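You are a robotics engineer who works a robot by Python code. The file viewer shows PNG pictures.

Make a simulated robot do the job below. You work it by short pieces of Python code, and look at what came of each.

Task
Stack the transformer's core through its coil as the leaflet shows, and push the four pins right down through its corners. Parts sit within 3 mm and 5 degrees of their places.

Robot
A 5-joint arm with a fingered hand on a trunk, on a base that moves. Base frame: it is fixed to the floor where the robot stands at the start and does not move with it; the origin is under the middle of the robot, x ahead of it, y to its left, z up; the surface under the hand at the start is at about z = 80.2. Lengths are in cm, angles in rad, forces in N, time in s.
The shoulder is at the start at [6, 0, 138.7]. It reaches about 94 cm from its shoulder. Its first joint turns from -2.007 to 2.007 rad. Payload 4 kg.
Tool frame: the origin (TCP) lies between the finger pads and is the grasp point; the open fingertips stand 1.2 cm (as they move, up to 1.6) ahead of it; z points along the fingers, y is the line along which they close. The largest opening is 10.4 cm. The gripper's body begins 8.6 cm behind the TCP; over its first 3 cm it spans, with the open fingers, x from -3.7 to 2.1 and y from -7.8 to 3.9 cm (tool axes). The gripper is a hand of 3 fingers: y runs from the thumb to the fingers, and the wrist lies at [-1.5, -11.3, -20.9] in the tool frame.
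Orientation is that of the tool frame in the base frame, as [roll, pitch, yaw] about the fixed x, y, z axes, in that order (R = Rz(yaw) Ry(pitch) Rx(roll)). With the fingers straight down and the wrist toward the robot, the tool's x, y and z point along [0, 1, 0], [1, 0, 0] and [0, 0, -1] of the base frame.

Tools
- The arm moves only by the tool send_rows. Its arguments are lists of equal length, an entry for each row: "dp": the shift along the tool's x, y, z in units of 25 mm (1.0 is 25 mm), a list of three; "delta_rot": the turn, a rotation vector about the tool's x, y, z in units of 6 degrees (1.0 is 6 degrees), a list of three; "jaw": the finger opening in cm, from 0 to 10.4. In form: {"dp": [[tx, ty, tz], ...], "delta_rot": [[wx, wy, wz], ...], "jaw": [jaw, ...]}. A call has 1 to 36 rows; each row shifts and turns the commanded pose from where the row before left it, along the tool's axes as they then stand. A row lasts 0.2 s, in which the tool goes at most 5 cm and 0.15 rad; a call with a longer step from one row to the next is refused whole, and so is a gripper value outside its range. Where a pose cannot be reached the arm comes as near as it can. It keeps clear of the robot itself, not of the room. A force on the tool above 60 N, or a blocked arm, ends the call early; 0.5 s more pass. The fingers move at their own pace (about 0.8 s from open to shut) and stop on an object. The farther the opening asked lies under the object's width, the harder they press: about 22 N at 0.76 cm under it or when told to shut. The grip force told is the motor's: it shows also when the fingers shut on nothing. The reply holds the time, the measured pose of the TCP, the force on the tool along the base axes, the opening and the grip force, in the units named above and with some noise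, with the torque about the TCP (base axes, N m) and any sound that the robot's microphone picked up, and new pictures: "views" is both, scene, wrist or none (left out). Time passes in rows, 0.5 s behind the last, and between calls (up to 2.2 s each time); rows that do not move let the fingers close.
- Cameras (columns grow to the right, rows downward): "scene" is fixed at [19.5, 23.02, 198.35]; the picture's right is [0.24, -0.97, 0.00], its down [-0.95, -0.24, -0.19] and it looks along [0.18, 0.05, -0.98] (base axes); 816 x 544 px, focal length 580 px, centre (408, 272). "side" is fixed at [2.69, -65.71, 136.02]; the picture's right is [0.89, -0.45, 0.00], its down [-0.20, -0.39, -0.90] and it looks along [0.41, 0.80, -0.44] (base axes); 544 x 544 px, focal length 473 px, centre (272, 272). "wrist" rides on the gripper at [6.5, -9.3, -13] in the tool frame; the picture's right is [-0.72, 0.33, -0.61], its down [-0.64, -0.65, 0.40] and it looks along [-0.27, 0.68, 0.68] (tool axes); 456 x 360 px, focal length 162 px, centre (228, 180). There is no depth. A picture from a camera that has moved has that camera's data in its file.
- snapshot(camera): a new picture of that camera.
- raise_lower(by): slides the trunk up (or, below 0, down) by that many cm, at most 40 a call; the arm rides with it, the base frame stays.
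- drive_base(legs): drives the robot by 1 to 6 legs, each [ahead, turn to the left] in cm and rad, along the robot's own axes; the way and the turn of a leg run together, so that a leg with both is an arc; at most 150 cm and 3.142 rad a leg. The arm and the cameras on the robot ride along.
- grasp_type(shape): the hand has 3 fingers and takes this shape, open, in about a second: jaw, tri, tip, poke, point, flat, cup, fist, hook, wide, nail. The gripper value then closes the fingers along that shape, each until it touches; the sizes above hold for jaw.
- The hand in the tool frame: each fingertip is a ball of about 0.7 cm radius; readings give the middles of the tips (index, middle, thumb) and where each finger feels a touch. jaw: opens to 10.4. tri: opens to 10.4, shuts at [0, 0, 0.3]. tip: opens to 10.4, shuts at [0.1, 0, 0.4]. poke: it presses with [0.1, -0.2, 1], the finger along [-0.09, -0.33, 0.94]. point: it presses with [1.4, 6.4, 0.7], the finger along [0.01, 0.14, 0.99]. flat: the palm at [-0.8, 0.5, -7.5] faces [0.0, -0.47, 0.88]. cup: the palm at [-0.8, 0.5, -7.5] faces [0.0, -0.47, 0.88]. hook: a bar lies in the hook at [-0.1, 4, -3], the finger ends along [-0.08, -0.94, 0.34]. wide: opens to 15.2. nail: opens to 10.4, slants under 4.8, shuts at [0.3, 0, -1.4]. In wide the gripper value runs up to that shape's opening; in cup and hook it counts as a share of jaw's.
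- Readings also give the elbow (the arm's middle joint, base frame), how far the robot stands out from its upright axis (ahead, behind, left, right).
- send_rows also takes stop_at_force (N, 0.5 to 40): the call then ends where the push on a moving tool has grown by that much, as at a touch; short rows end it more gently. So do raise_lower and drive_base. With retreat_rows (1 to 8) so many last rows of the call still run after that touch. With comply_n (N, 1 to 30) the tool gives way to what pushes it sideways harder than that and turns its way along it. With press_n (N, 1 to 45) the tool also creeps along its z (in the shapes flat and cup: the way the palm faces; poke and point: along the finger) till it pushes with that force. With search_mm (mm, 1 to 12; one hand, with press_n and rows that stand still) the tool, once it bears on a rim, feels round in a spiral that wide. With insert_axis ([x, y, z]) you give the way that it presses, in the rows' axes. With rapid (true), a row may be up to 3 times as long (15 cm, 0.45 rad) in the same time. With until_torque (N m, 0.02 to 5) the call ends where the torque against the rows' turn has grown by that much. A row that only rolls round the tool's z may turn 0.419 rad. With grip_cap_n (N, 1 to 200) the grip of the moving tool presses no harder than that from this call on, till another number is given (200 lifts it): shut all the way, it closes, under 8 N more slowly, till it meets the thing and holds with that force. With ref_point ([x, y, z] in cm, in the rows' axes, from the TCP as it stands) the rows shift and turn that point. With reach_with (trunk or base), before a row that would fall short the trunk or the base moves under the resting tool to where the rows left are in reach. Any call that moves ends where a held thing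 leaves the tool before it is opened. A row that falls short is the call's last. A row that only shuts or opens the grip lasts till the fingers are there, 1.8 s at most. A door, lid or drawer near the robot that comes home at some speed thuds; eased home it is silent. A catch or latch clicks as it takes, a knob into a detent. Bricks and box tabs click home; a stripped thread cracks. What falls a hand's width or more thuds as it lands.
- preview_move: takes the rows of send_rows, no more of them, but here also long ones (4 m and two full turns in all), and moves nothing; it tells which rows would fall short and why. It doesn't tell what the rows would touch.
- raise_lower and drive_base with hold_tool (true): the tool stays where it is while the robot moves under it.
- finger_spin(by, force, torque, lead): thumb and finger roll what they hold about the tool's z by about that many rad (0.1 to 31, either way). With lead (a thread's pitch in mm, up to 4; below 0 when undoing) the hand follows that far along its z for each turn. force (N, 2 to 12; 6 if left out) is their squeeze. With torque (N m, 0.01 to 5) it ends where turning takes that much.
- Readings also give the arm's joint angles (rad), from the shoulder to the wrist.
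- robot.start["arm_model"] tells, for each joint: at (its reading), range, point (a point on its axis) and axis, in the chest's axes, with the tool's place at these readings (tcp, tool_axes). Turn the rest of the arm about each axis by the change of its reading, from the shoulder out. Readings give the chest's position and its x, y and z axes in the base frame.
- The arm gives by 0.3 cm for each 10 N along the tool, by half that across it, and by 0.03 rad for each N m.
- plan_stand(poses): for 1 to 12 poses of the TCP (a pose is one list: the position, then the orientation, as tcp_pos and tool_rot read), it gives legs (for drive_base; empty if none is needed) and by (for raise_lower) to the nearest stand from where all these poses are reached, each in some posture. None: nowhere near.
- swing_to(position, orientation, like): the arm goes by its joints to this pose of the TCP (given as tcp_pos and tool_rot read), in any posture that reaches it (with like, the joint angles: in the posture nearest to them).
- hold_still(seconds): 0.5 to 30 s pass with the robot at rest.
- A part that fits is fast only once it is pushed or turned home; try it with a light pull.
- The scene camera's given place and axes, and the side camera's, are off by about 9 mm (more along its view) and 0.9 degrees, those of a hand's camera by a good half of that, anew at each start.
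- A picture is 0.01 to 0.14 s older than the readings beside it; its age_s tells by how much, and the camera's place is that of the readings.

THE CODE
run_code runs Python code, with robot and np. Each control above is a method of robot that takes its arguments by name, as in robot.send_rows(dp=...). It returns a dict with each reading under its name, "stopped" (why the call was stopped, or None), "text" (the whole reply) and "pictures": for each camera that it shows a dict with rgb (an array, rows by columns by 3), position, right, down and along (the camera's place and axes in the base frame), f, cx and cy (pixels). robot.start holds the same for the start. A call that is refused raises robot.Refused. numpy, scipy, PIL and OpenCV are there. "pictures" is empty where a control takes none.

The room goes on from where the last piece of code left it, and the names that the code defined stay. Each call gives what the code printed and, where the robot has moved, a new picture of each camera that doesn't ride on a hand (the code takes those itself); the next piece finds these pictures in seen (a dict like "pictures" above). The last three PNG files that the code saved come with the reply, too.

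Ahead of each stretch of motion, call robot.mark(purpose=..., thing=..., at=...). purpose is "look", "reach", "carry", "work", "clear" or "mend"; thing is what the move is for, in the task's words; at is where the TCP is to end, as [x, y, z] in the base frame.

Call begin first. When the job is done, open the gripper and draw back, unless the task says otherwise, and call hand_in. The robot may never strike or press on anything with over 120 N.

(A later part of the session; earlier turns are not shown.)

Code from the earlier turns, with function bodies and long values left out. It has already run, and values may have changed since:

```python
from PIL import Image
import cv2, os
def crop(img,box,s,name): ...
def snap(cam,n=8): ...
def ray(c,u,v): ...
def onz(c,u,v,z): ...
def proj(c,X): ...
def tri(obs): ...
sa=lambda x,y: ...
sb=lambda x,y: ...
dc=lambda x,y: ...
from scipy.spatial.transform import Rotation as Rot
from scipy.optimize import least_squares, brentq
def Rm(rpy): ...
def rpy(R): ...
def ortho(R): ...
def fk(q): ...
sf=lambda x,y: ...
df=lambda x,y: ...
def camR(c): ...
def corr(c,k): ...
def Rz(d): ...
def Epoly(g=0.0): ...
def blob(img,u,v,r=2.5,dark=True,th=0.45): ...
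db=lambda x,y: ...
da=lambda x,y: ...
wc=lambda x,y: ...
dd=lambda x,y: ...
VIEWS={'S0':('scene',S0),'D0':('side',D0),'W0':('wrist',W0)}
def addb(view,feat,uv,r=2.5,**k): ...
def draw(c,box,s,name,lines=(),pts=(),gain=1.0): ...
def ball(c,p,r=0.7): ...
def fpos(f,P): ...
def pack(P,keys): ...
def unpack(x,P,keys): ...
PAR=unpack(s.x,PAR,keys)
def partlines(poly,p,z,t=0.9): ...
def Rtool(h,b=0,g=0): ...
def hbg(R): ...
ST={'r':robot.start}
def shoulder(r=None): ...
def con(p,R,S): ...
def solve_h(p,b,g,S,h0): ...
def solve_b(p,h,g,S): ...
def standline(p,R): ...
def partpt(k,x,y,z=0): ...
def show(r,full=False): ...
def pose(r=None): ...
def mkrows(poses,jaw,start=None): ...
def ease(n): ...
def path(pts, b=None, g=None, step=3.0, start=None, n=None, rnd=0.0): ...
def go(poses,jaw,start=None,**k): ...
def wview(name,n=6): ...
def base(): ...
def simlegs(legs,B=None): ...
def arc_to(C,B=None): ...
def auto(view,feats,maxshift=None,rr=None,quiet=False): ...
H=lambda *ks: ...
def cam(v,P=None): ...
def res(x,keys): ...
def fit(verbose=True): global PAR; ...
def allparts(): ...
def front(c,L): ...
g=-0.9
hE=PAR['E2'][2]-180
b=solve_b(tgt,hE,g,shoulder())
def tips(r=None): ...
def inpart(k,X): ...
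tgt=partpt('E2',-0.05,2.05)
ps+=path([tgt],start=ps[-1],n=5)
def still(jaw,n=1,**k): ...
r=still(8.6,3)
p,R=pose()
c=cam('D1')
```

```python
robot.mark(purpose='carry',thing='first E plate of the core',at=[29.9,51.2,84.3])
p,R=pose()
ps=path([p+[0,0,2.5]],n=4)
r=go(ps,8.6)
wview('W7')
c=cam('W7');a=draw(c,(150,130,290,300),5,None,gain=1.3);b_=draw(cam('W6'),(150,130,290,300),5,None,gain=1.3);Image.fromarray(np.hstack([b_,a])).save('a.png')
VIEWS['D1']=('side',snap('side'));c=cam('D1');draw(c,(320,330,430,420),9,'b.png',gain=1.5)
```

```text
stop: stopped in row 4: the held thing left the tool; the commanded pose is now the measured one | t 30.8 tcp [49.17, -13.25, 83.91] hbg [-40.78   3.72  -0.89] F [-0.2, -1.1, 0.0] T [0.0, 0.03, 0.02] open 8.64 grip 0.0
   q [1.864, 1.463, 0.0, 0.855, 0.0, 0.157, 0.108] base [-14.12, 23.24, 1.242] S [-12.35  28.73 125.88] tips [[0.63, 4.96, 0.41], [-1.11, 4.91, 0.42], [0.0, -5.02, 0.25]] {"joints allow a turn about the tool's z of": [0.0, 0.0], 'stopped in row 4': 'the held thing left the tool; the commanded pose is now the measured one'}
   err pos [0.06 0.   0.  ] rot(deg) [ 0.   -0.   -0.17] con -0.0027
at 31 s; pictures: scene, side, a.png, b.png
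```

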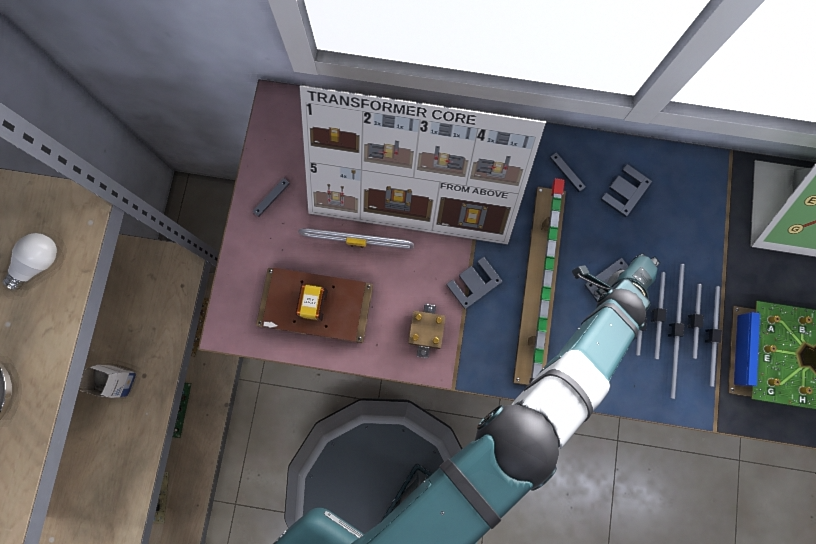

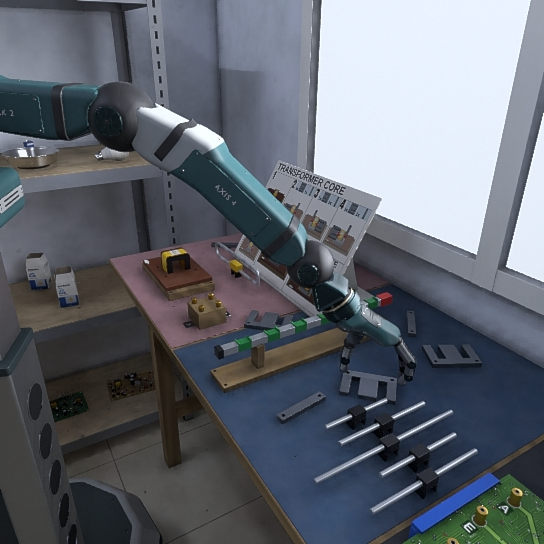

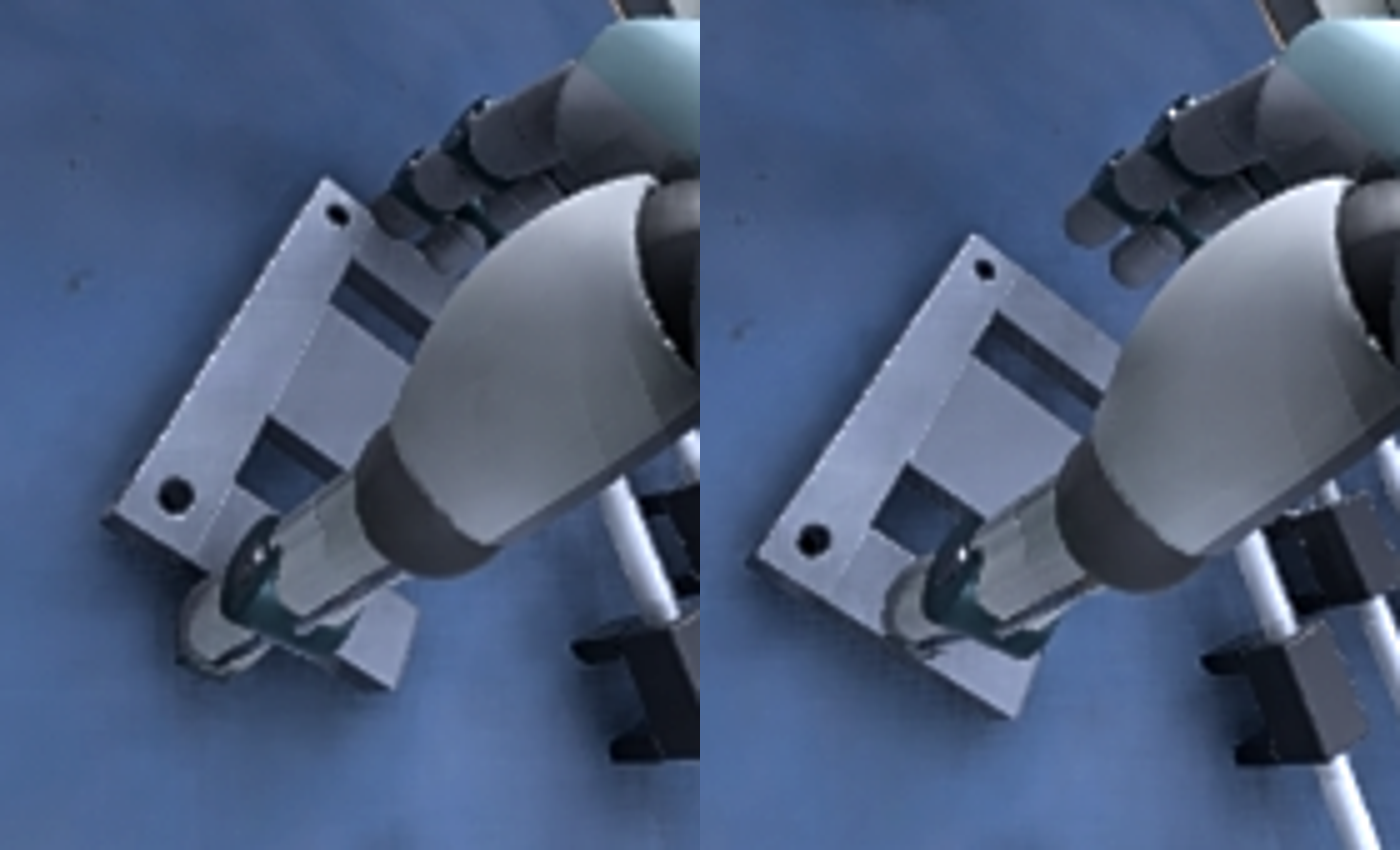

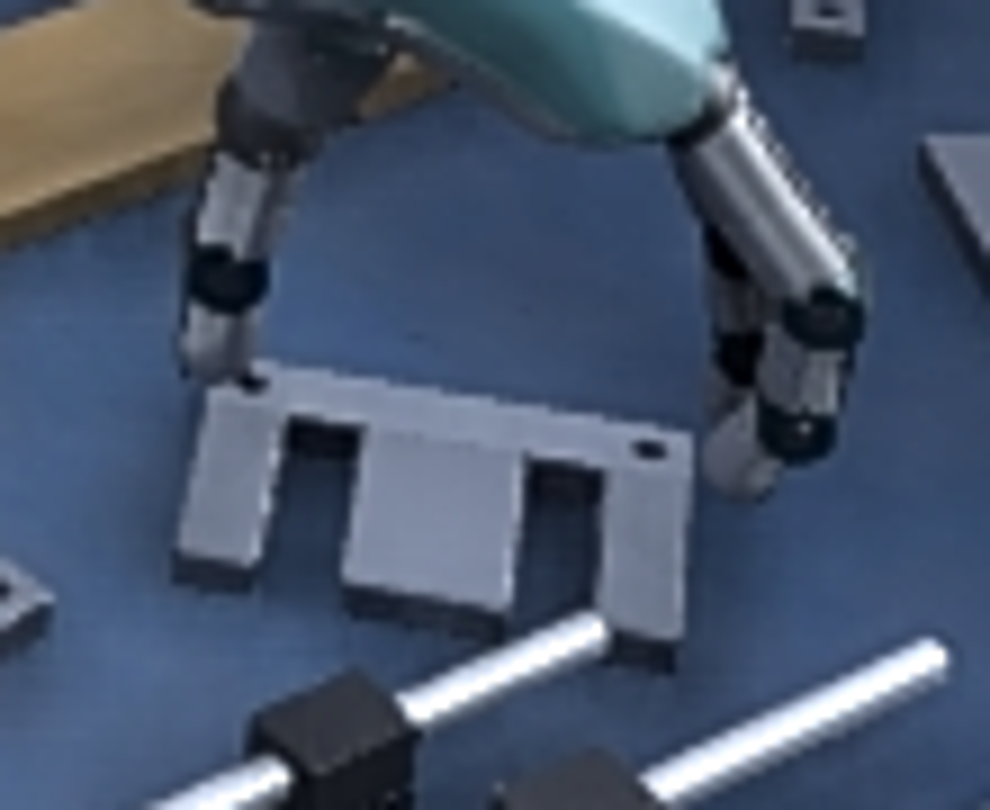

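```python
robot.mark(purpose='mend',thing='first E plate of the core',at=[49.0,-13.2,80.5])
r=show(robot.grasp_type(shape='wide'))
d1=snap('side',4)
r=still(10.2,1)
d2=snap('side',4);wview('W8')
ims=[draw(d,(310,320,440,420),6,None,gain=1.5) for d in (d1,d2)]
Image.fromarray(np.hstack(ims)).save('a.png')
draw(cam('W8'),(150,130,290,300),5,'b.png',[ball(cam('W8'),p) for p in tips()],gain=1.3)
```

```text
stop: None | t 31.7 tcp [49.17, -13.24, 83.88] hbg [-40.78   3.72  -0.83] F [-0.3, -0.3, 1.0] T [-0.03, -0.01, -0.01] open 14.95 grip 0.0
   q [1.864, 1.463, 0.0, 0.857, 0.0, 0.157, 0.108] base [-14.12, 23.24, 1.242] S [-12.34  28.74 125.88] tips [[0.6, 8.22, -1.43], [-1.07, 7.97, -1.06], [0.05, -8.3, -1.38]] {}
stop: None | t 33.5 tcp [49.17, -13.24, 83.88] hbg [-40.78   3.72  -0.83] F [-0.1, 0.0, 0.3] T [0.02, 0.02, 0.0] open 10.34 grip 0.1
   q [1.864, 1.463, 0.0, 0.855, 0.0, 0.157, 0.108] base [-14.12, 23.24, 1.242] S [-12.34  28.74 125.88] tips [[0.56, 5.61, 0.42], [-1.1, 5.74, 0.39], [-0.03, -5.98, 0.23]] {'mean force': [0.2, 0.06, 0.04], "joints allow a turn about the tool's z of": [0.0, 0.0]}
at 33 s; pictures: scene, side, a.png, b.png
```

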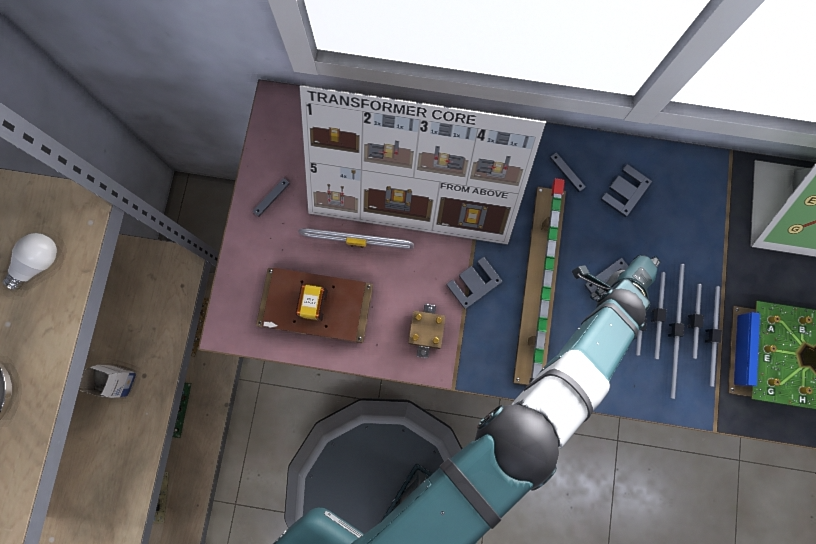

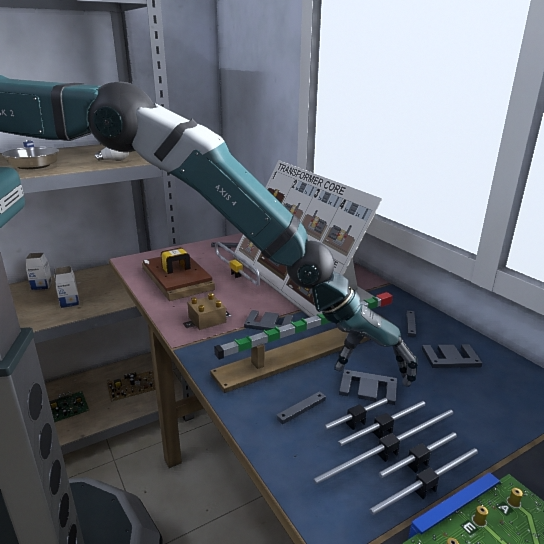

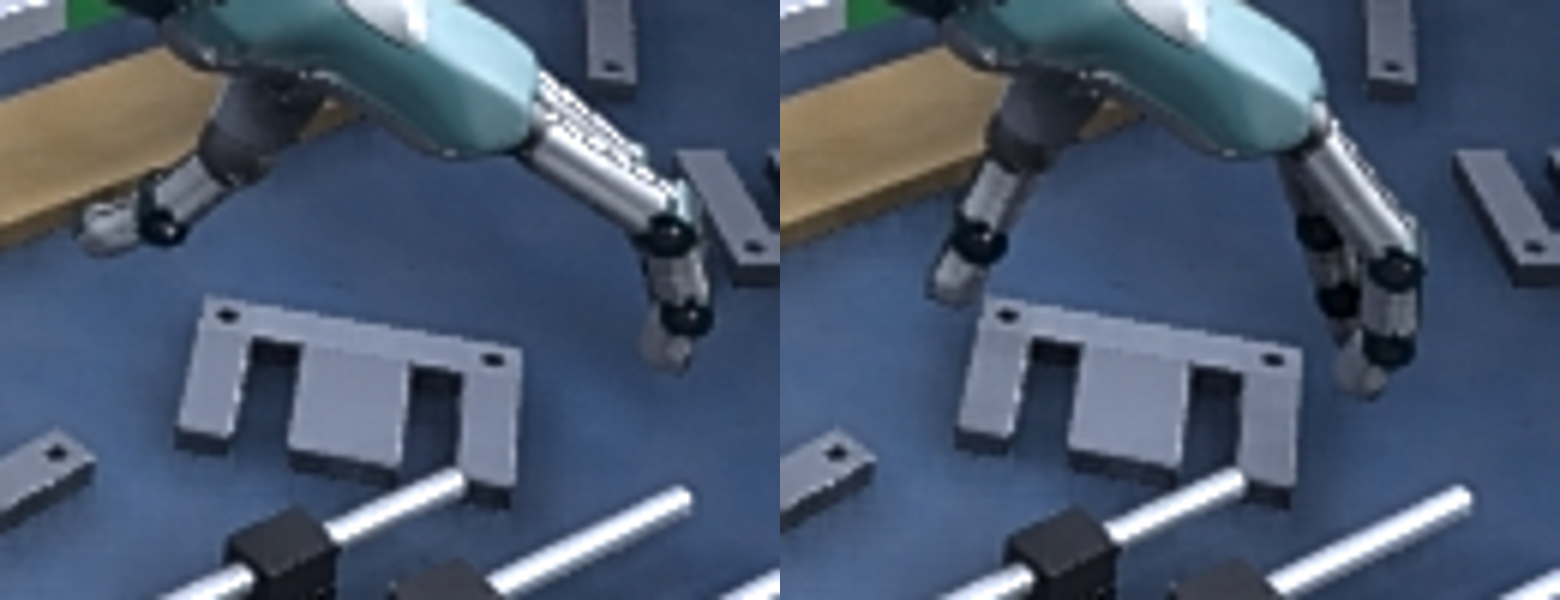

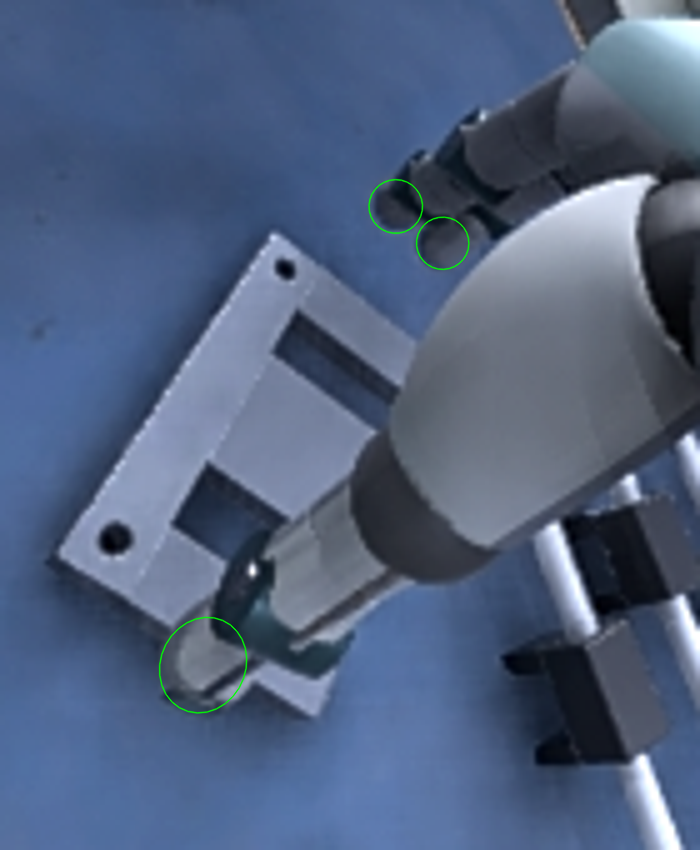

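```python
def locate(view,k,new,z=None,r=None,guess=None):
    c=cam(view);z=z or PAR['zt'][0];P=[]
    for i,s in enumerate((-4,4)):
        X=fpos((k,s,0),PAR);X[2]=z
        uv=proj(c,X)[0] if guess is None else guess[i];dist=(X-c['position'])@c['along'];u,v=blob(c['rgb'],*uv,r=r or max(2,0.6*c['f']/dist));P.append(onz(c,u,v,z))
    d=P[1]-P[0];out=np.array([*((P[0]+P[1])/2)[:2],np.degrees(np.arctan2(d[1],d[0]))]);print(new,out,'len',np.linalg.norm(d));return out
g8=[(150+285/5,130+268/5),(150+115/5,130+538/5)]
e=locate('W8','E2','E2b',guess=g8);e7=locate('W7','E2','E2b',guess=g8);PAR['E2b']=(e+e7)/2
off=0.55
tgt=partpt('E2b',off,2.05);tgt[2]=81.2;hE=PAR['E2b'][2]-180
g=-0.6;b=solve_b(tgt,hE,g,shoulder());print(tgt,b)
ps=path([[tgt[0],tgt[1],82.4]],b=b,g=g,n=3);ps+=path([tgt],start=ps[-1],n=5)
r=go(ps,10.9,stop_at_force=3.0)
print(inpart('E2b',tips()))
```

```text
E2b [ 50.18 -11.73 138.34] len 8.009537771596424
E2b [ 50.17 -11.73 138.3 ] len 8.032910376056591
[ 48.4 -12.9  81.2] 4.406001427101509
stop: None | t 35.6 tcp [48.37, -12.79, 81.2] hbg [-41.77   4.41  -0.95] F [-0.5, 1.2, 1.9] T [-0.04, -0.05, 0.0] open 10.48 grip 0.0
   q [1.866, 1.513, 0.0, 0.84, 0.0, 0.122, 0.127] base [-14.12, 23.24, 1.242] S [-12.35  28.74 125.88] tips [[0.53, 5.86, 0.36], [-1.13, 6.05, 0.18], [-0.02, -6.13, 0.12]] {'touch': [None, [-1.59, 6.43, 1.01], None], "joints allow a turn about the tool's z of": [0.0, 0.0]}
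   err pos [-0.03  0.11  0.  ] rot(deg) [-0.23 -0.26 -0.09] con -0.0025
[[-5.22  1.44 -0.04]
 [-5.41  3.11  0.02]
 [ 6.77  1.99 -0.04]]
at 36 s; pictures: scene, side
```

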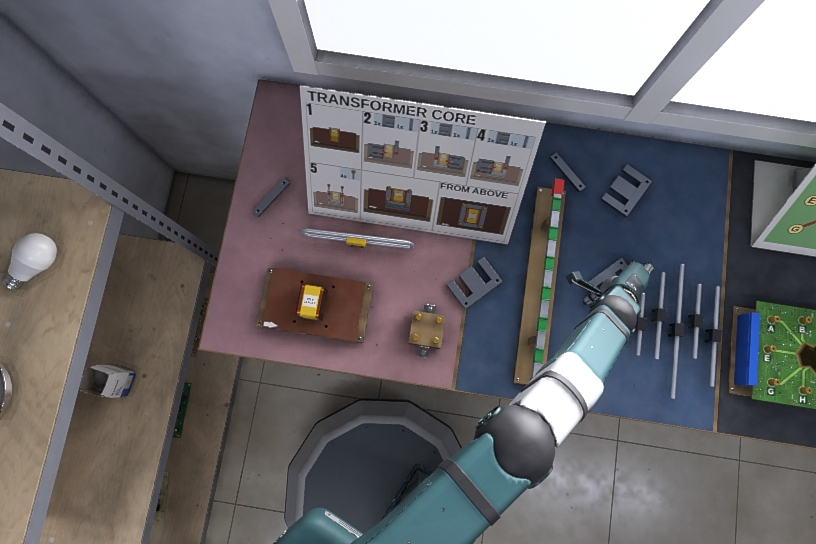

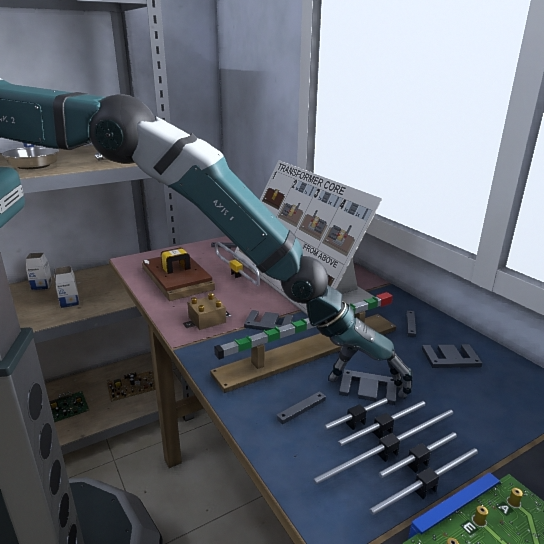

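```python
r=still(0,2,grip_cap_n=7)
def touches(k):
    p,R=pose();return [None if t is None else inpart(k,p+R@np.array(t))[0] for t in ST['r'].get('touch',[])]
print(inpart('E2b',tips()),touches('E2b'))
wview('W9');locate('W9','E2b','now')
d=snap('side',4);draw(d,(320,330,430,420),9,'b.png',gain=1.5)
c=cam('W9');draw(c,(150,130,290,300),6,'a.png',partlines(Epoly(),PAR['E2b'],81.0,.8)+[ball(c,p) for p in tips()],gain=1.3)
```

```text
stop: None | t 36.5 tcp [48.51, -13.06, 81.24] hbg [-41.67   4.53  -1.12] F [1.0, -1.0, 3.6] T [-0.17, -0.1, 0.01] open 9.53 grip 0.0
   q [1.866, 1.511, 0.0, 0.841, 0.0, 0.119, 0.126] base [-14.12, 23.24, 1.242] S [-12.36  28.75 125.88] tips [[0.65, 5.37, 0.43], [-1.08, 5.68, 0.33], [0.09, -5.59, 0.28]] {'mean force': [1.09, -0.32, 1.99], 'touch': [[0.52, 4.7, 0.27], [-1.52, 5.85, 1.12], [-0.04, -5.04, 0.19]], "joints allow a turn about the tool's z of": [0.0, 0.0]}
[[-5.02  1.42 -0.05]
 [-5.33  3.15 -0.08]
 [ 5.94  1.99 -0.16]] [array([-4.34,  1.56,  0.09]), array([-5.51,  3.53, -0.9 ]), array([ 5.39,  2.12, -0.07])]
now [ 49.94 -11.53 138.43] len 8.029272856711286
at 36 s; pictures: scene, side, b.png, a.png
```

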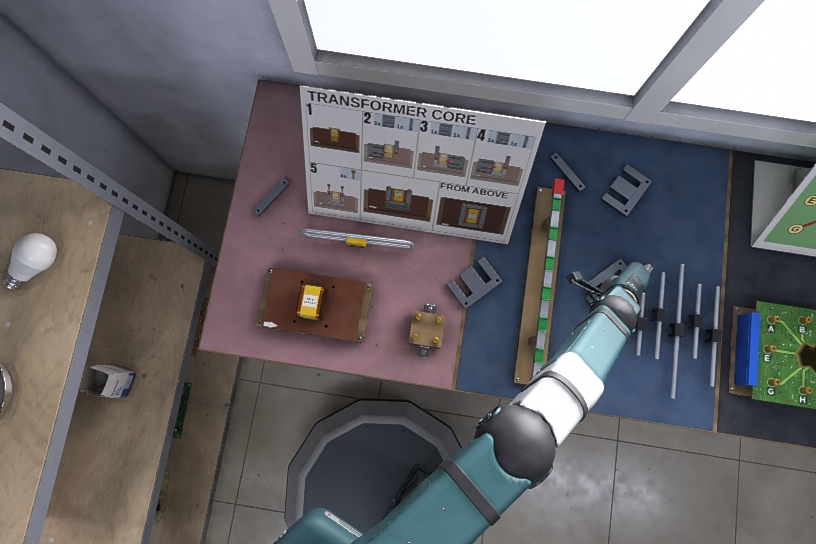

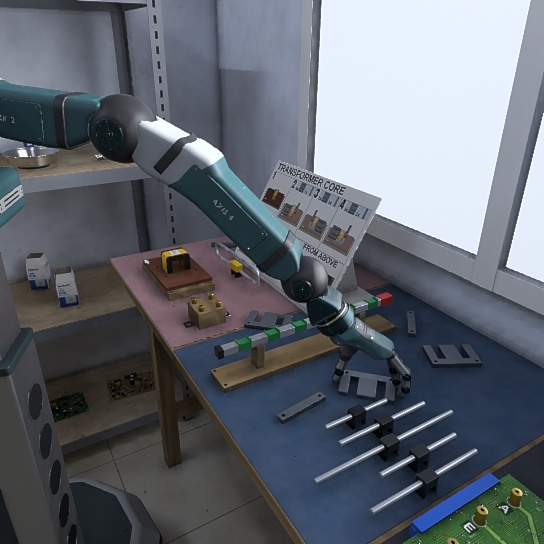

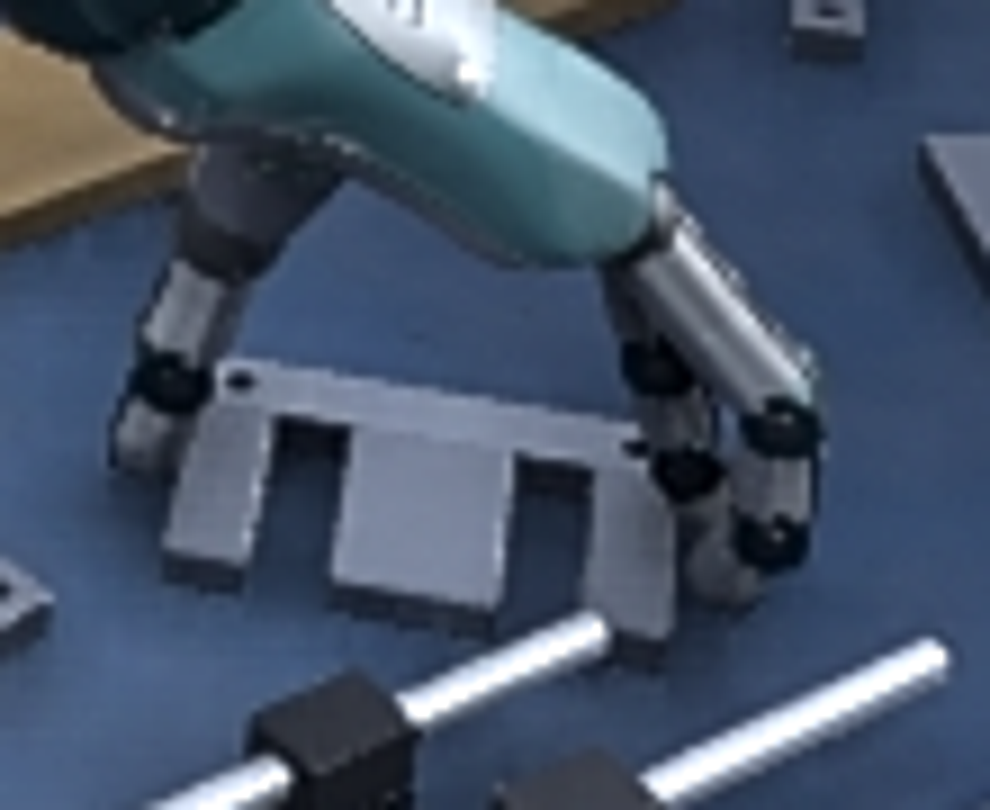

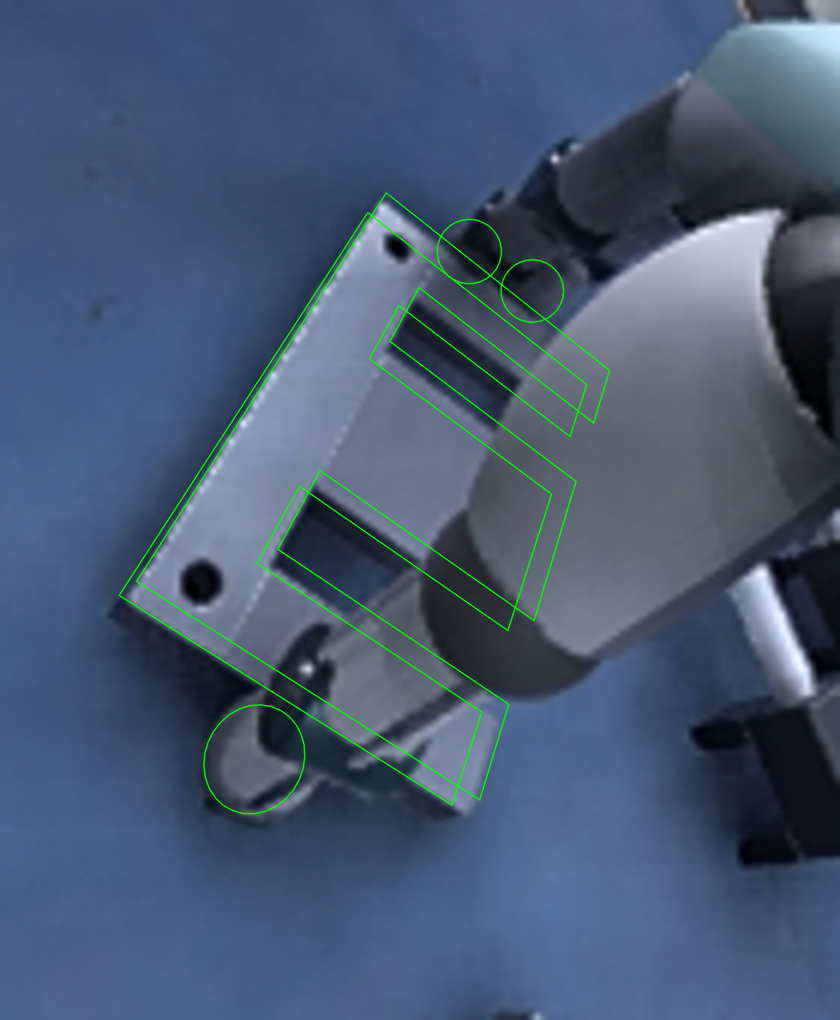

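```python
r=still(0,3,grip_cap_n=9)
p,R=pose()
ps=path([p+[0,0,.6]],n=5);ps+=[ps[-1]]*3
r=go(ps,0)
wview('W10')
d=snap('side',4);draw(d,(320,330,430,420),9,'b.png',gain=1.5)
a=draw(cam('W9'),(150,130,290,300),5,None,gain=1.3);b_=draw(cam('W10'),(150,130,290,300),5,None,gain=1.3);Image.fromarray(np.hstack([a,b_])).save('a.png')
```

```text
stop: None | t 37.6 tcp [48.47, -13.04, 81.29] hbg [-41.67   4.53  -1.12] F [-0.1, 0.0, 4.2] T [-0.12, -0.14, 0.0] open 9.41 grip 9.1
   q [1.866, 1.51, 0.0, 0.845, 0.0, 0.119, 0.126] base [-14.12, 23.24, 1.242] S [-12.39  28.76 125.88] tips [[0.65, 5.37, 0.43], [-1.1, 5.29, 0.39], [0.08, -5.44, 0.31]] {'mean force': [0.74, -0.27, 3.74], 'touch': [[0.63, 4.79, 0.28], [-1.32, 5.23, 0.77], [0.07, -4.81, 0.08]], "joints allow a turn about the tool's z of": [0.0, 0.0]}
stop: None | t 39.3 tcp [48.43, -12.91, 81.72] hbg [-41.82   4.47  -0.83] F [-0.1, 0.5, -3.5] T [0.01, 0.0, 0.04] open 9.4 grip 9.4
   q [1.866, 1.496, 0.0, 0.859, 0.0, 0.122, 0.127] base [-14.12, 23.24, 1.242] S [-12.31  28.72 125.88] tips [[0.64, 5.39, 0.48], [-1.1, 5.29, 0.39], [0.08, -5.44, 0.31]] {'mean force': [-0.26, 0.04, -3.42], 'touch': [[0.57, 4.78, 0.49], [-1.03, 4.81, 0.41], [0.12, -4.79, 0.07]], "joints allow a turn about the tool's z of": [0.0, 0.0]}
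   err pos [-0.04  0.13 -0.17] rot(deg) [ 0.15  0.25 -0.  ] con -0.0012
at 39 s; pictures: scene, side, b.png, a.png
```

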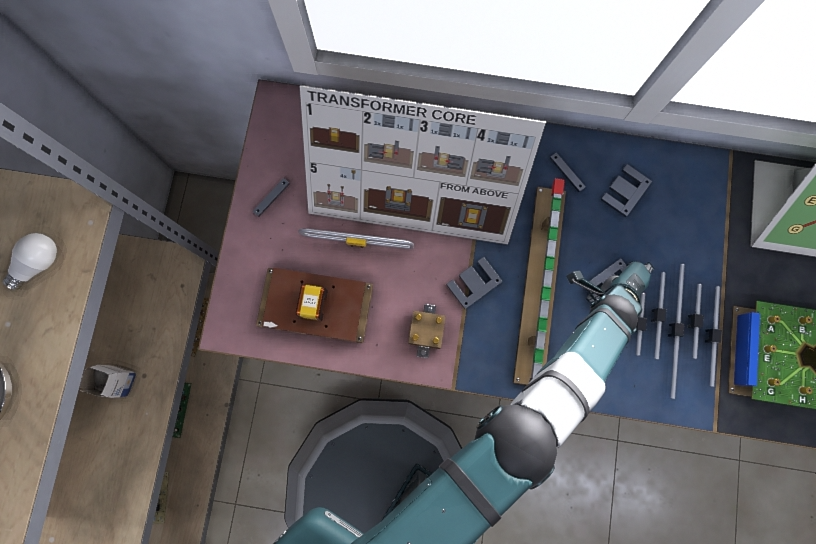

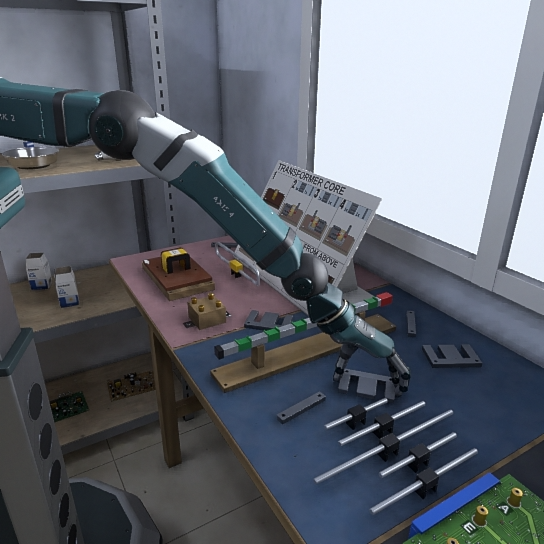

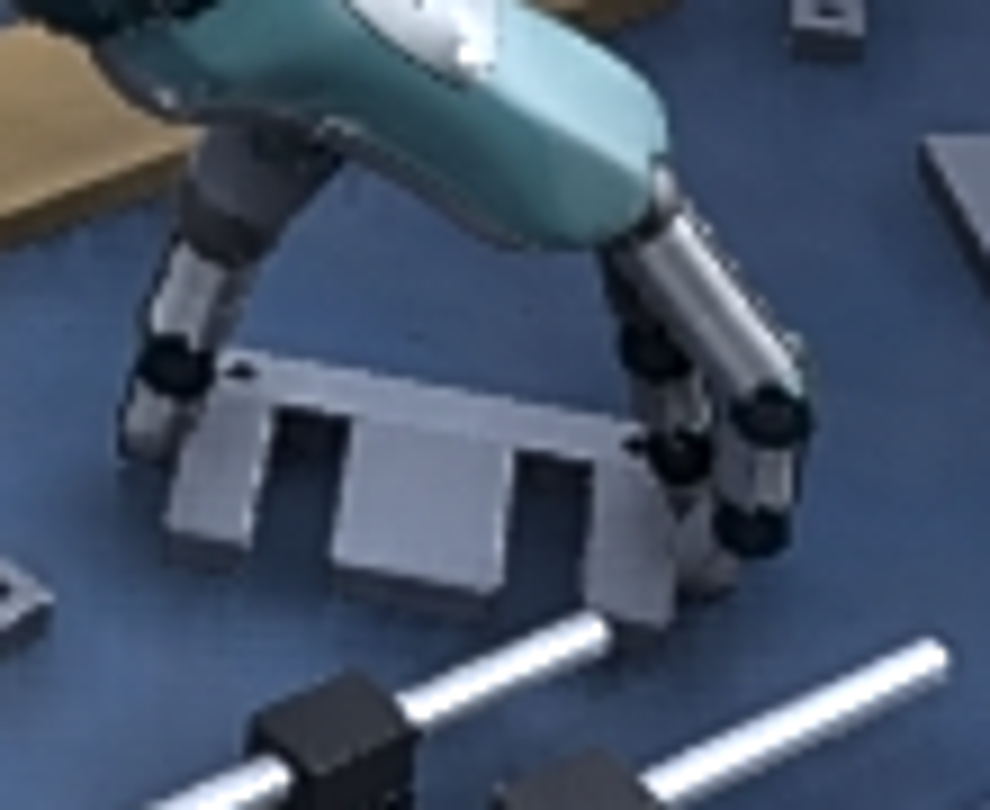

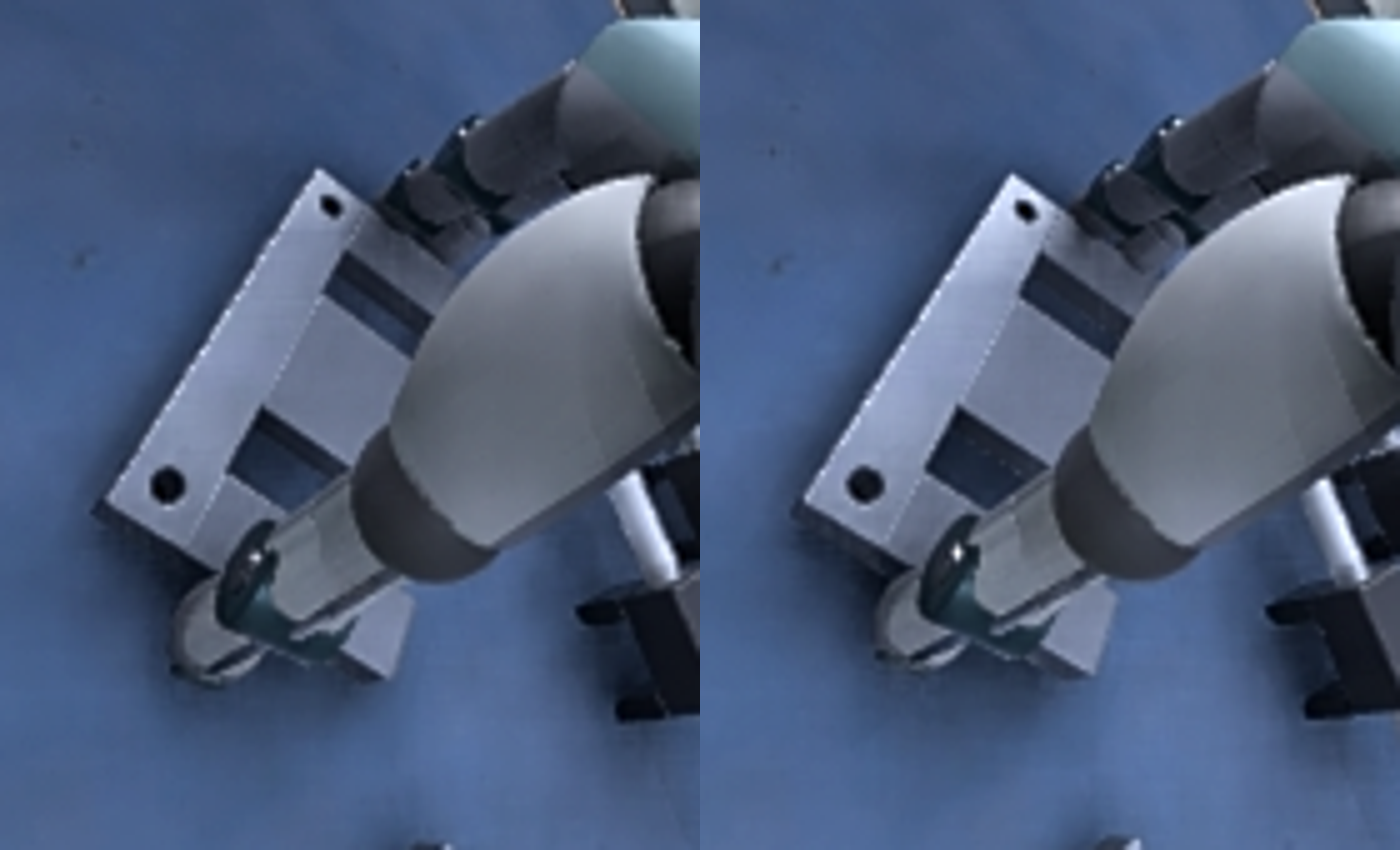

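```python
def samp(img,U,V):
    return cv2.remap(img,(U-.5).astype(np.float32),(V-.5).astype(np.float32),cv2.INTER_CUBIC,borderMode=cv2.BORDER_REPLICATE)
def edge_obs(c,A,B,rng=1.5,minc=5,sp=1.5,trim=1.5,pol=0):
    # samples along 3D segment A-B; returns fractions, measured pixels, normals
    a,b=proj(c,np.array([A,B]));L=np.linalg.norm(b-a)
    if L<2*trim+1: return None
    n=max(2,int((L-2*trim)/sp));t=np.linspace(trim/L,1-trim/L,n);uv=proj(c,A+t[:,None]*(B-A));d=(b-a)/L;nr=np.array([-d[1],d[0]])
    s=np.arange(-rng-.75,rng+.76,.125);img=c['rgb'].astype(np.float32)
    prof=np.mean([samp(img,uv[:,:1]+s*nr[0]+k*d[0],uv[:,1:]+s*nr[1]+k*d[1]) for k in(-.7,0,.7)],0)
    D=prof[:,12:]-prof[:,:-12];G=np.linalg.norm(D,axis=2)/np.sqrt(3)
    if pol: G=G*(np.sign(D.sum(2))==pol)
    sm=s[6:-6];i=G.argmax(1);ok=(G.max(1)>minc)&(i>0)&(i<len(sm)-1)
    Hh,Ww=img.shape[:2];ok&=(uv[:,0]>3)&(uv[:,0]<Ww-3)&(uv[:,1]>3)&(uv[:,1]<Hh-3)
    w=np.clip(G-0.8*G.max(1,keepdims=True),0,None)*(np.abs(np.arange(len(sm))-i[:,None])<6);o=(w*sm).sum(1)/(w.sum(1)+1e-9)
    return t[ok],(uv+o[:,None]*nr)[ok],nr
def edgefit(x0,model,prior=None,its=(2.5,1.5,1.2),sig=.3,holes=None,verbose=True):
    # model(x) -> list of (camera, A, B);  holes(x) -> list of (camera, X)
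    x=np.array(x0,float)
    for rng in its:
        ob=[edge_obs(c,A,B,rng) for c,A,B in model(x)]
        hb=[blob(c['rgb'],*proj(c,X)[0],r=max(2,.55*c['f']/((X-c['position'])@c['along']))) for c,X in holes(x)] if holes else []
        def f(x):
            r=[]
            for (c,A,B),o in zip(model(x),ob):
                if o is not None and len(o[0]): r.append(((proj(c,A+o[0][:,None]*(B-A))-o[1])@o[2])/sig/np.sqrt(max(1,len(o[0])/5)))
            if holes: r+=[(proj(c,X)[0]-h)/.15 for (c,X),h in zip(holes(x),hb)]
            if prior is not None: r.append((x-x0)/prior)
            return np.concatenate(r)
        s=least_squares(f,x,loss='cauchy');x=s.x
    if verbose:
        print('fit',x.round(3).tolist(),'+-',np.sqrt(np.diag(np.linalg.pinv(s.jac.T@s.jac))))
        print(' seg res',[None if o is None or not len(o[0]) else round(float(np.median((proj(c,A+o[0][:,None]*(B-A))-o[1])@o[2])),2) for (c,A,B),o in zip(model(x),ob)], [(proj(c,X)[0]-h).round(2) for (c,X),h in zip(holes(x),hb)] if holes else '')
    return x
def Rpart(x): return Rz(x[3])@Rot.from_euler('xy',x[4:6],degrees=True).as_matrix()
def Xp(x,pts): return x[:3]+np.atleast_2d(pts)@Rpart(x).T
# visible top edges of an E held with its legs to the hand's right (part +x is the thumb's end)
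segR=[((-4.8,-.8),(4.8,-.8)),((4.8,-.8),(4.8,1.1)),((-4.8,-.8),(-4.8,.8)),((1.6,.8),(3.2,.8)),((1.6,.8),(1.6,2.9)),((3.2,.8),(3.2,2.0)),((-3.2,.8),(-1.6,.8)),((-3.2,.8),(-3.2,3.6)),((-1.6,.8),(-1.6,3.8)),((4.8,4.6),(4.8,5.6)),((3.4,5.6),(4.8,5.6))]
def heldfit(view,x0,segs,hs=(-4,4),prior=(.5,.5,.5,5,5,5),extra=(),**k):
    c=cam(view)
    m=lambda x:[(c,*Xp(x,[a+(0,)*(3-len(a)),b+(0,)*(3-len(b))])) for a,b in segs]+[(cam(v),*Xp(x,[a+(0,)*(3-len(a)),b+(0,)*(3-len(b))])) for v,a,b in extra]
    return edgefit(np.array(x0,float),m,np.array(prior),holes=lambda x:[(c,Xp(x,(s,0,0))[0]) for s in hs],**k)
def lines6(poly,x,t=.9):
    W=np.c_[poly,np.zeros(len(poly))];W=np.vstack([W,W[:1]]);return [Xp(x,W),Xp(x,W-[0,0,t])]
x9=heldfit('W9',[49.94,-11.53,81.0,138.4,0,0],segR)
x10=heldfit('W10',x9+[0,.1,.45,0,0,0],segR)
wview('W11');x11=heldfit('W11',x10,segR)
# thickness from the side picture of the plates at rest
cD=cam('D0')
for k,y0,xs in (('E3',-.8,(-4.5,4.5)),('E2',5.6,(-1.4,1.4)),('E2',5.6,(3.3,4.7)),('I3',-.8,(-4.5,4.5))):
    z=[edgefit([z0],lambda x:[(cD,partpt(k,xs[0],y0,x[0]),partpt(k,xs[1],y0,x[0]))],its=(1.2,1.),verbose=False)[0] for z0 in (0,-.85)];print(k,z,z[0]-z[1])
draw(cam('W11'),(150,130,290,300),6,'a.png',lines6(Epoly(),x11),gain=1.3)
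```

```text
fit [49.975, -11.596, 80.898, 138.602, -0.769, 1.011] +- [0.01 0.02 0.04 0.13 0.43 0.29]
 seg res [-0.16, -0.13, -0.12, 0.18, 0.01, 0.32, 0.09, -0.11, 0.42, -0.07, -0.13] [array([ 0.  , -0.03]), array([ 0.01, -0.06])]
fit [49.918, -11.531, 81.11, 138.494, 1.907, -0.384] +- [0.01 0.03 0.05 0.16 0.5  0.32]
 seg res [-0.22, -0.12, -0.08, 0.2, 0.01, 0.33, 0.04, -0.1, 0.43, -0.1, -0.09] [array([-0.01, -0.1 ]), array([-0.  , -0.16])]
fit [49.919, -11.534, 81.107, 138.488, 1.939, -0.357] +- [0.01 0.03 0.05 0.16 0.5  0.31]
 seg res [-0.23, -0.12, -0.08, 0.2, -0.0, 0.34, 0.03, -0.1, 0.43, -0.11, -0.09] [array([-0.02, -0.1 ]), array([-0.01, -0.13])]
E3 [np.float64(-0.020442672811122563), np.float64(-1.0124415290066149)] 0.9919988561954923
E2 [np.float64(-0.05180857457663722), np.float64(-0.8852896750651897)] 0.8334811004885525
E2 [np.float64(-0.06253418390720926), np.float64(-0.8644689379866706)] 0.8019347540794614
I3 [np.float64(-0.07266353795400388), np.float64(-0.929968470466679)] 0.8573049325126751
at 39 s; pictures: a.png
```

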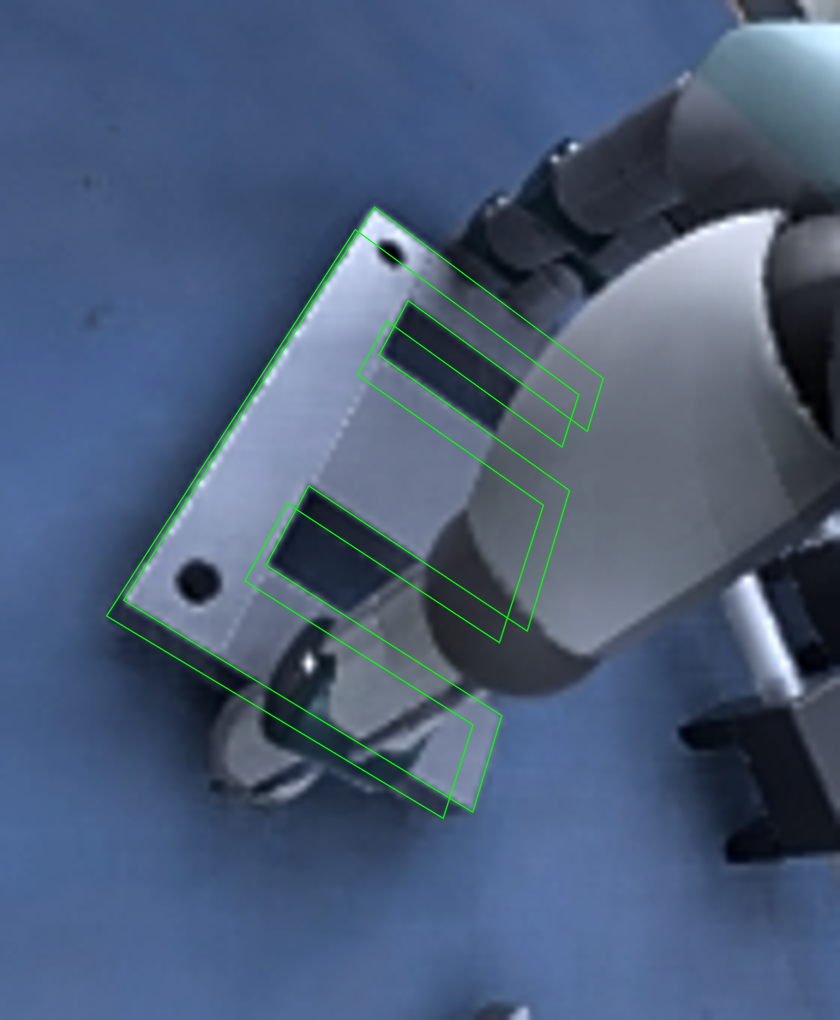

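```python
robot.mark(purpose='carry',thing='first E plate of the core',at=[29.9,51.2,84.3])
def intool(x,ps=None):
    p,R=ps or pose();return R.T@(x[:3]-p),R.T@Rpart(x)
def fromtool(T,ps=None):
    p,R=ps or pose();M=R@T[1];e=Rot.from_matrix(M).as_euler('xyz',degrees=True);return np.r_[p+R@T[0],e[2],e[0],e[1]]
T11=intool(x11);print(fromtool(T11),x11)
p,R=pose()
ps=path([p+[0,0,3.0]],n=8);ps+=[ps[-1]]*3
r=go(ps,0,grip_cap_n=11)
wview('W12');x0=fromtool(T11);x12=heldfit('W12',x0,segR);print(x12-x0)
draw(cam('W12'),(150,130,290,300),6,'a.png',lines6(Epoly(),x12),gain=1.3)
d=snap('side',4);draw(d,(320,320,430,410),9,'b.png',gain=1.5)
```

```text
[ 49.92 -11.53  81.11 138.49   1.94  -0.36] [ 49.92 -11.53  81.11 138.49   1.94  -0.36]
stop: stopped in row 8: the held thing left the tool; the commanded pose is now the measured one | t 41.2 tcp [48.39, -13.07, 84.45] hbg [-41.82   4.47  -0.83] F [0.1, 0.0, -0.9] T [-0.05, 0.0, -0.02] open 7.45 grip 0.1
   q [1.866, 1.421, 0.0, 0.932, 0.0, 0.124, 0.127] base [-14.12, 23.24, 1.242] S [-12.34  28.74 125.88] tips [[0.66, 4.88, 0.4], [-1.12, 3.97, 0.36], [0.05, -4.37, 0.32]] {"joints allow a turn about the tool's z of": [0.0, 0.0], 'stopped in row 8': 'the held thing left the tool; the commanded pose is now the measured one'}
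   err pos [-0.04 -0.16 -0.27] rot(deg) [-0.    0.   -0.09] con 0.0003
fit [50.087, -11.897, 83.237, 136.664, 2.177, -2.31] +- [0.07 0.12 0.24 0.4  1.26 1.24]
 seg res [0.13, -0.39, -0.06, -0.14, None, 0.66, -0.38, -0.15, 0.29, None, None] [array([ 4.92, -7.19]), array([ 4.6, -5. ])]
[ 0.21 -0.2  -0.6  -1.82  0.24 -1.95]
at 42 s; pictures: scene, side, a.png, b.png
```

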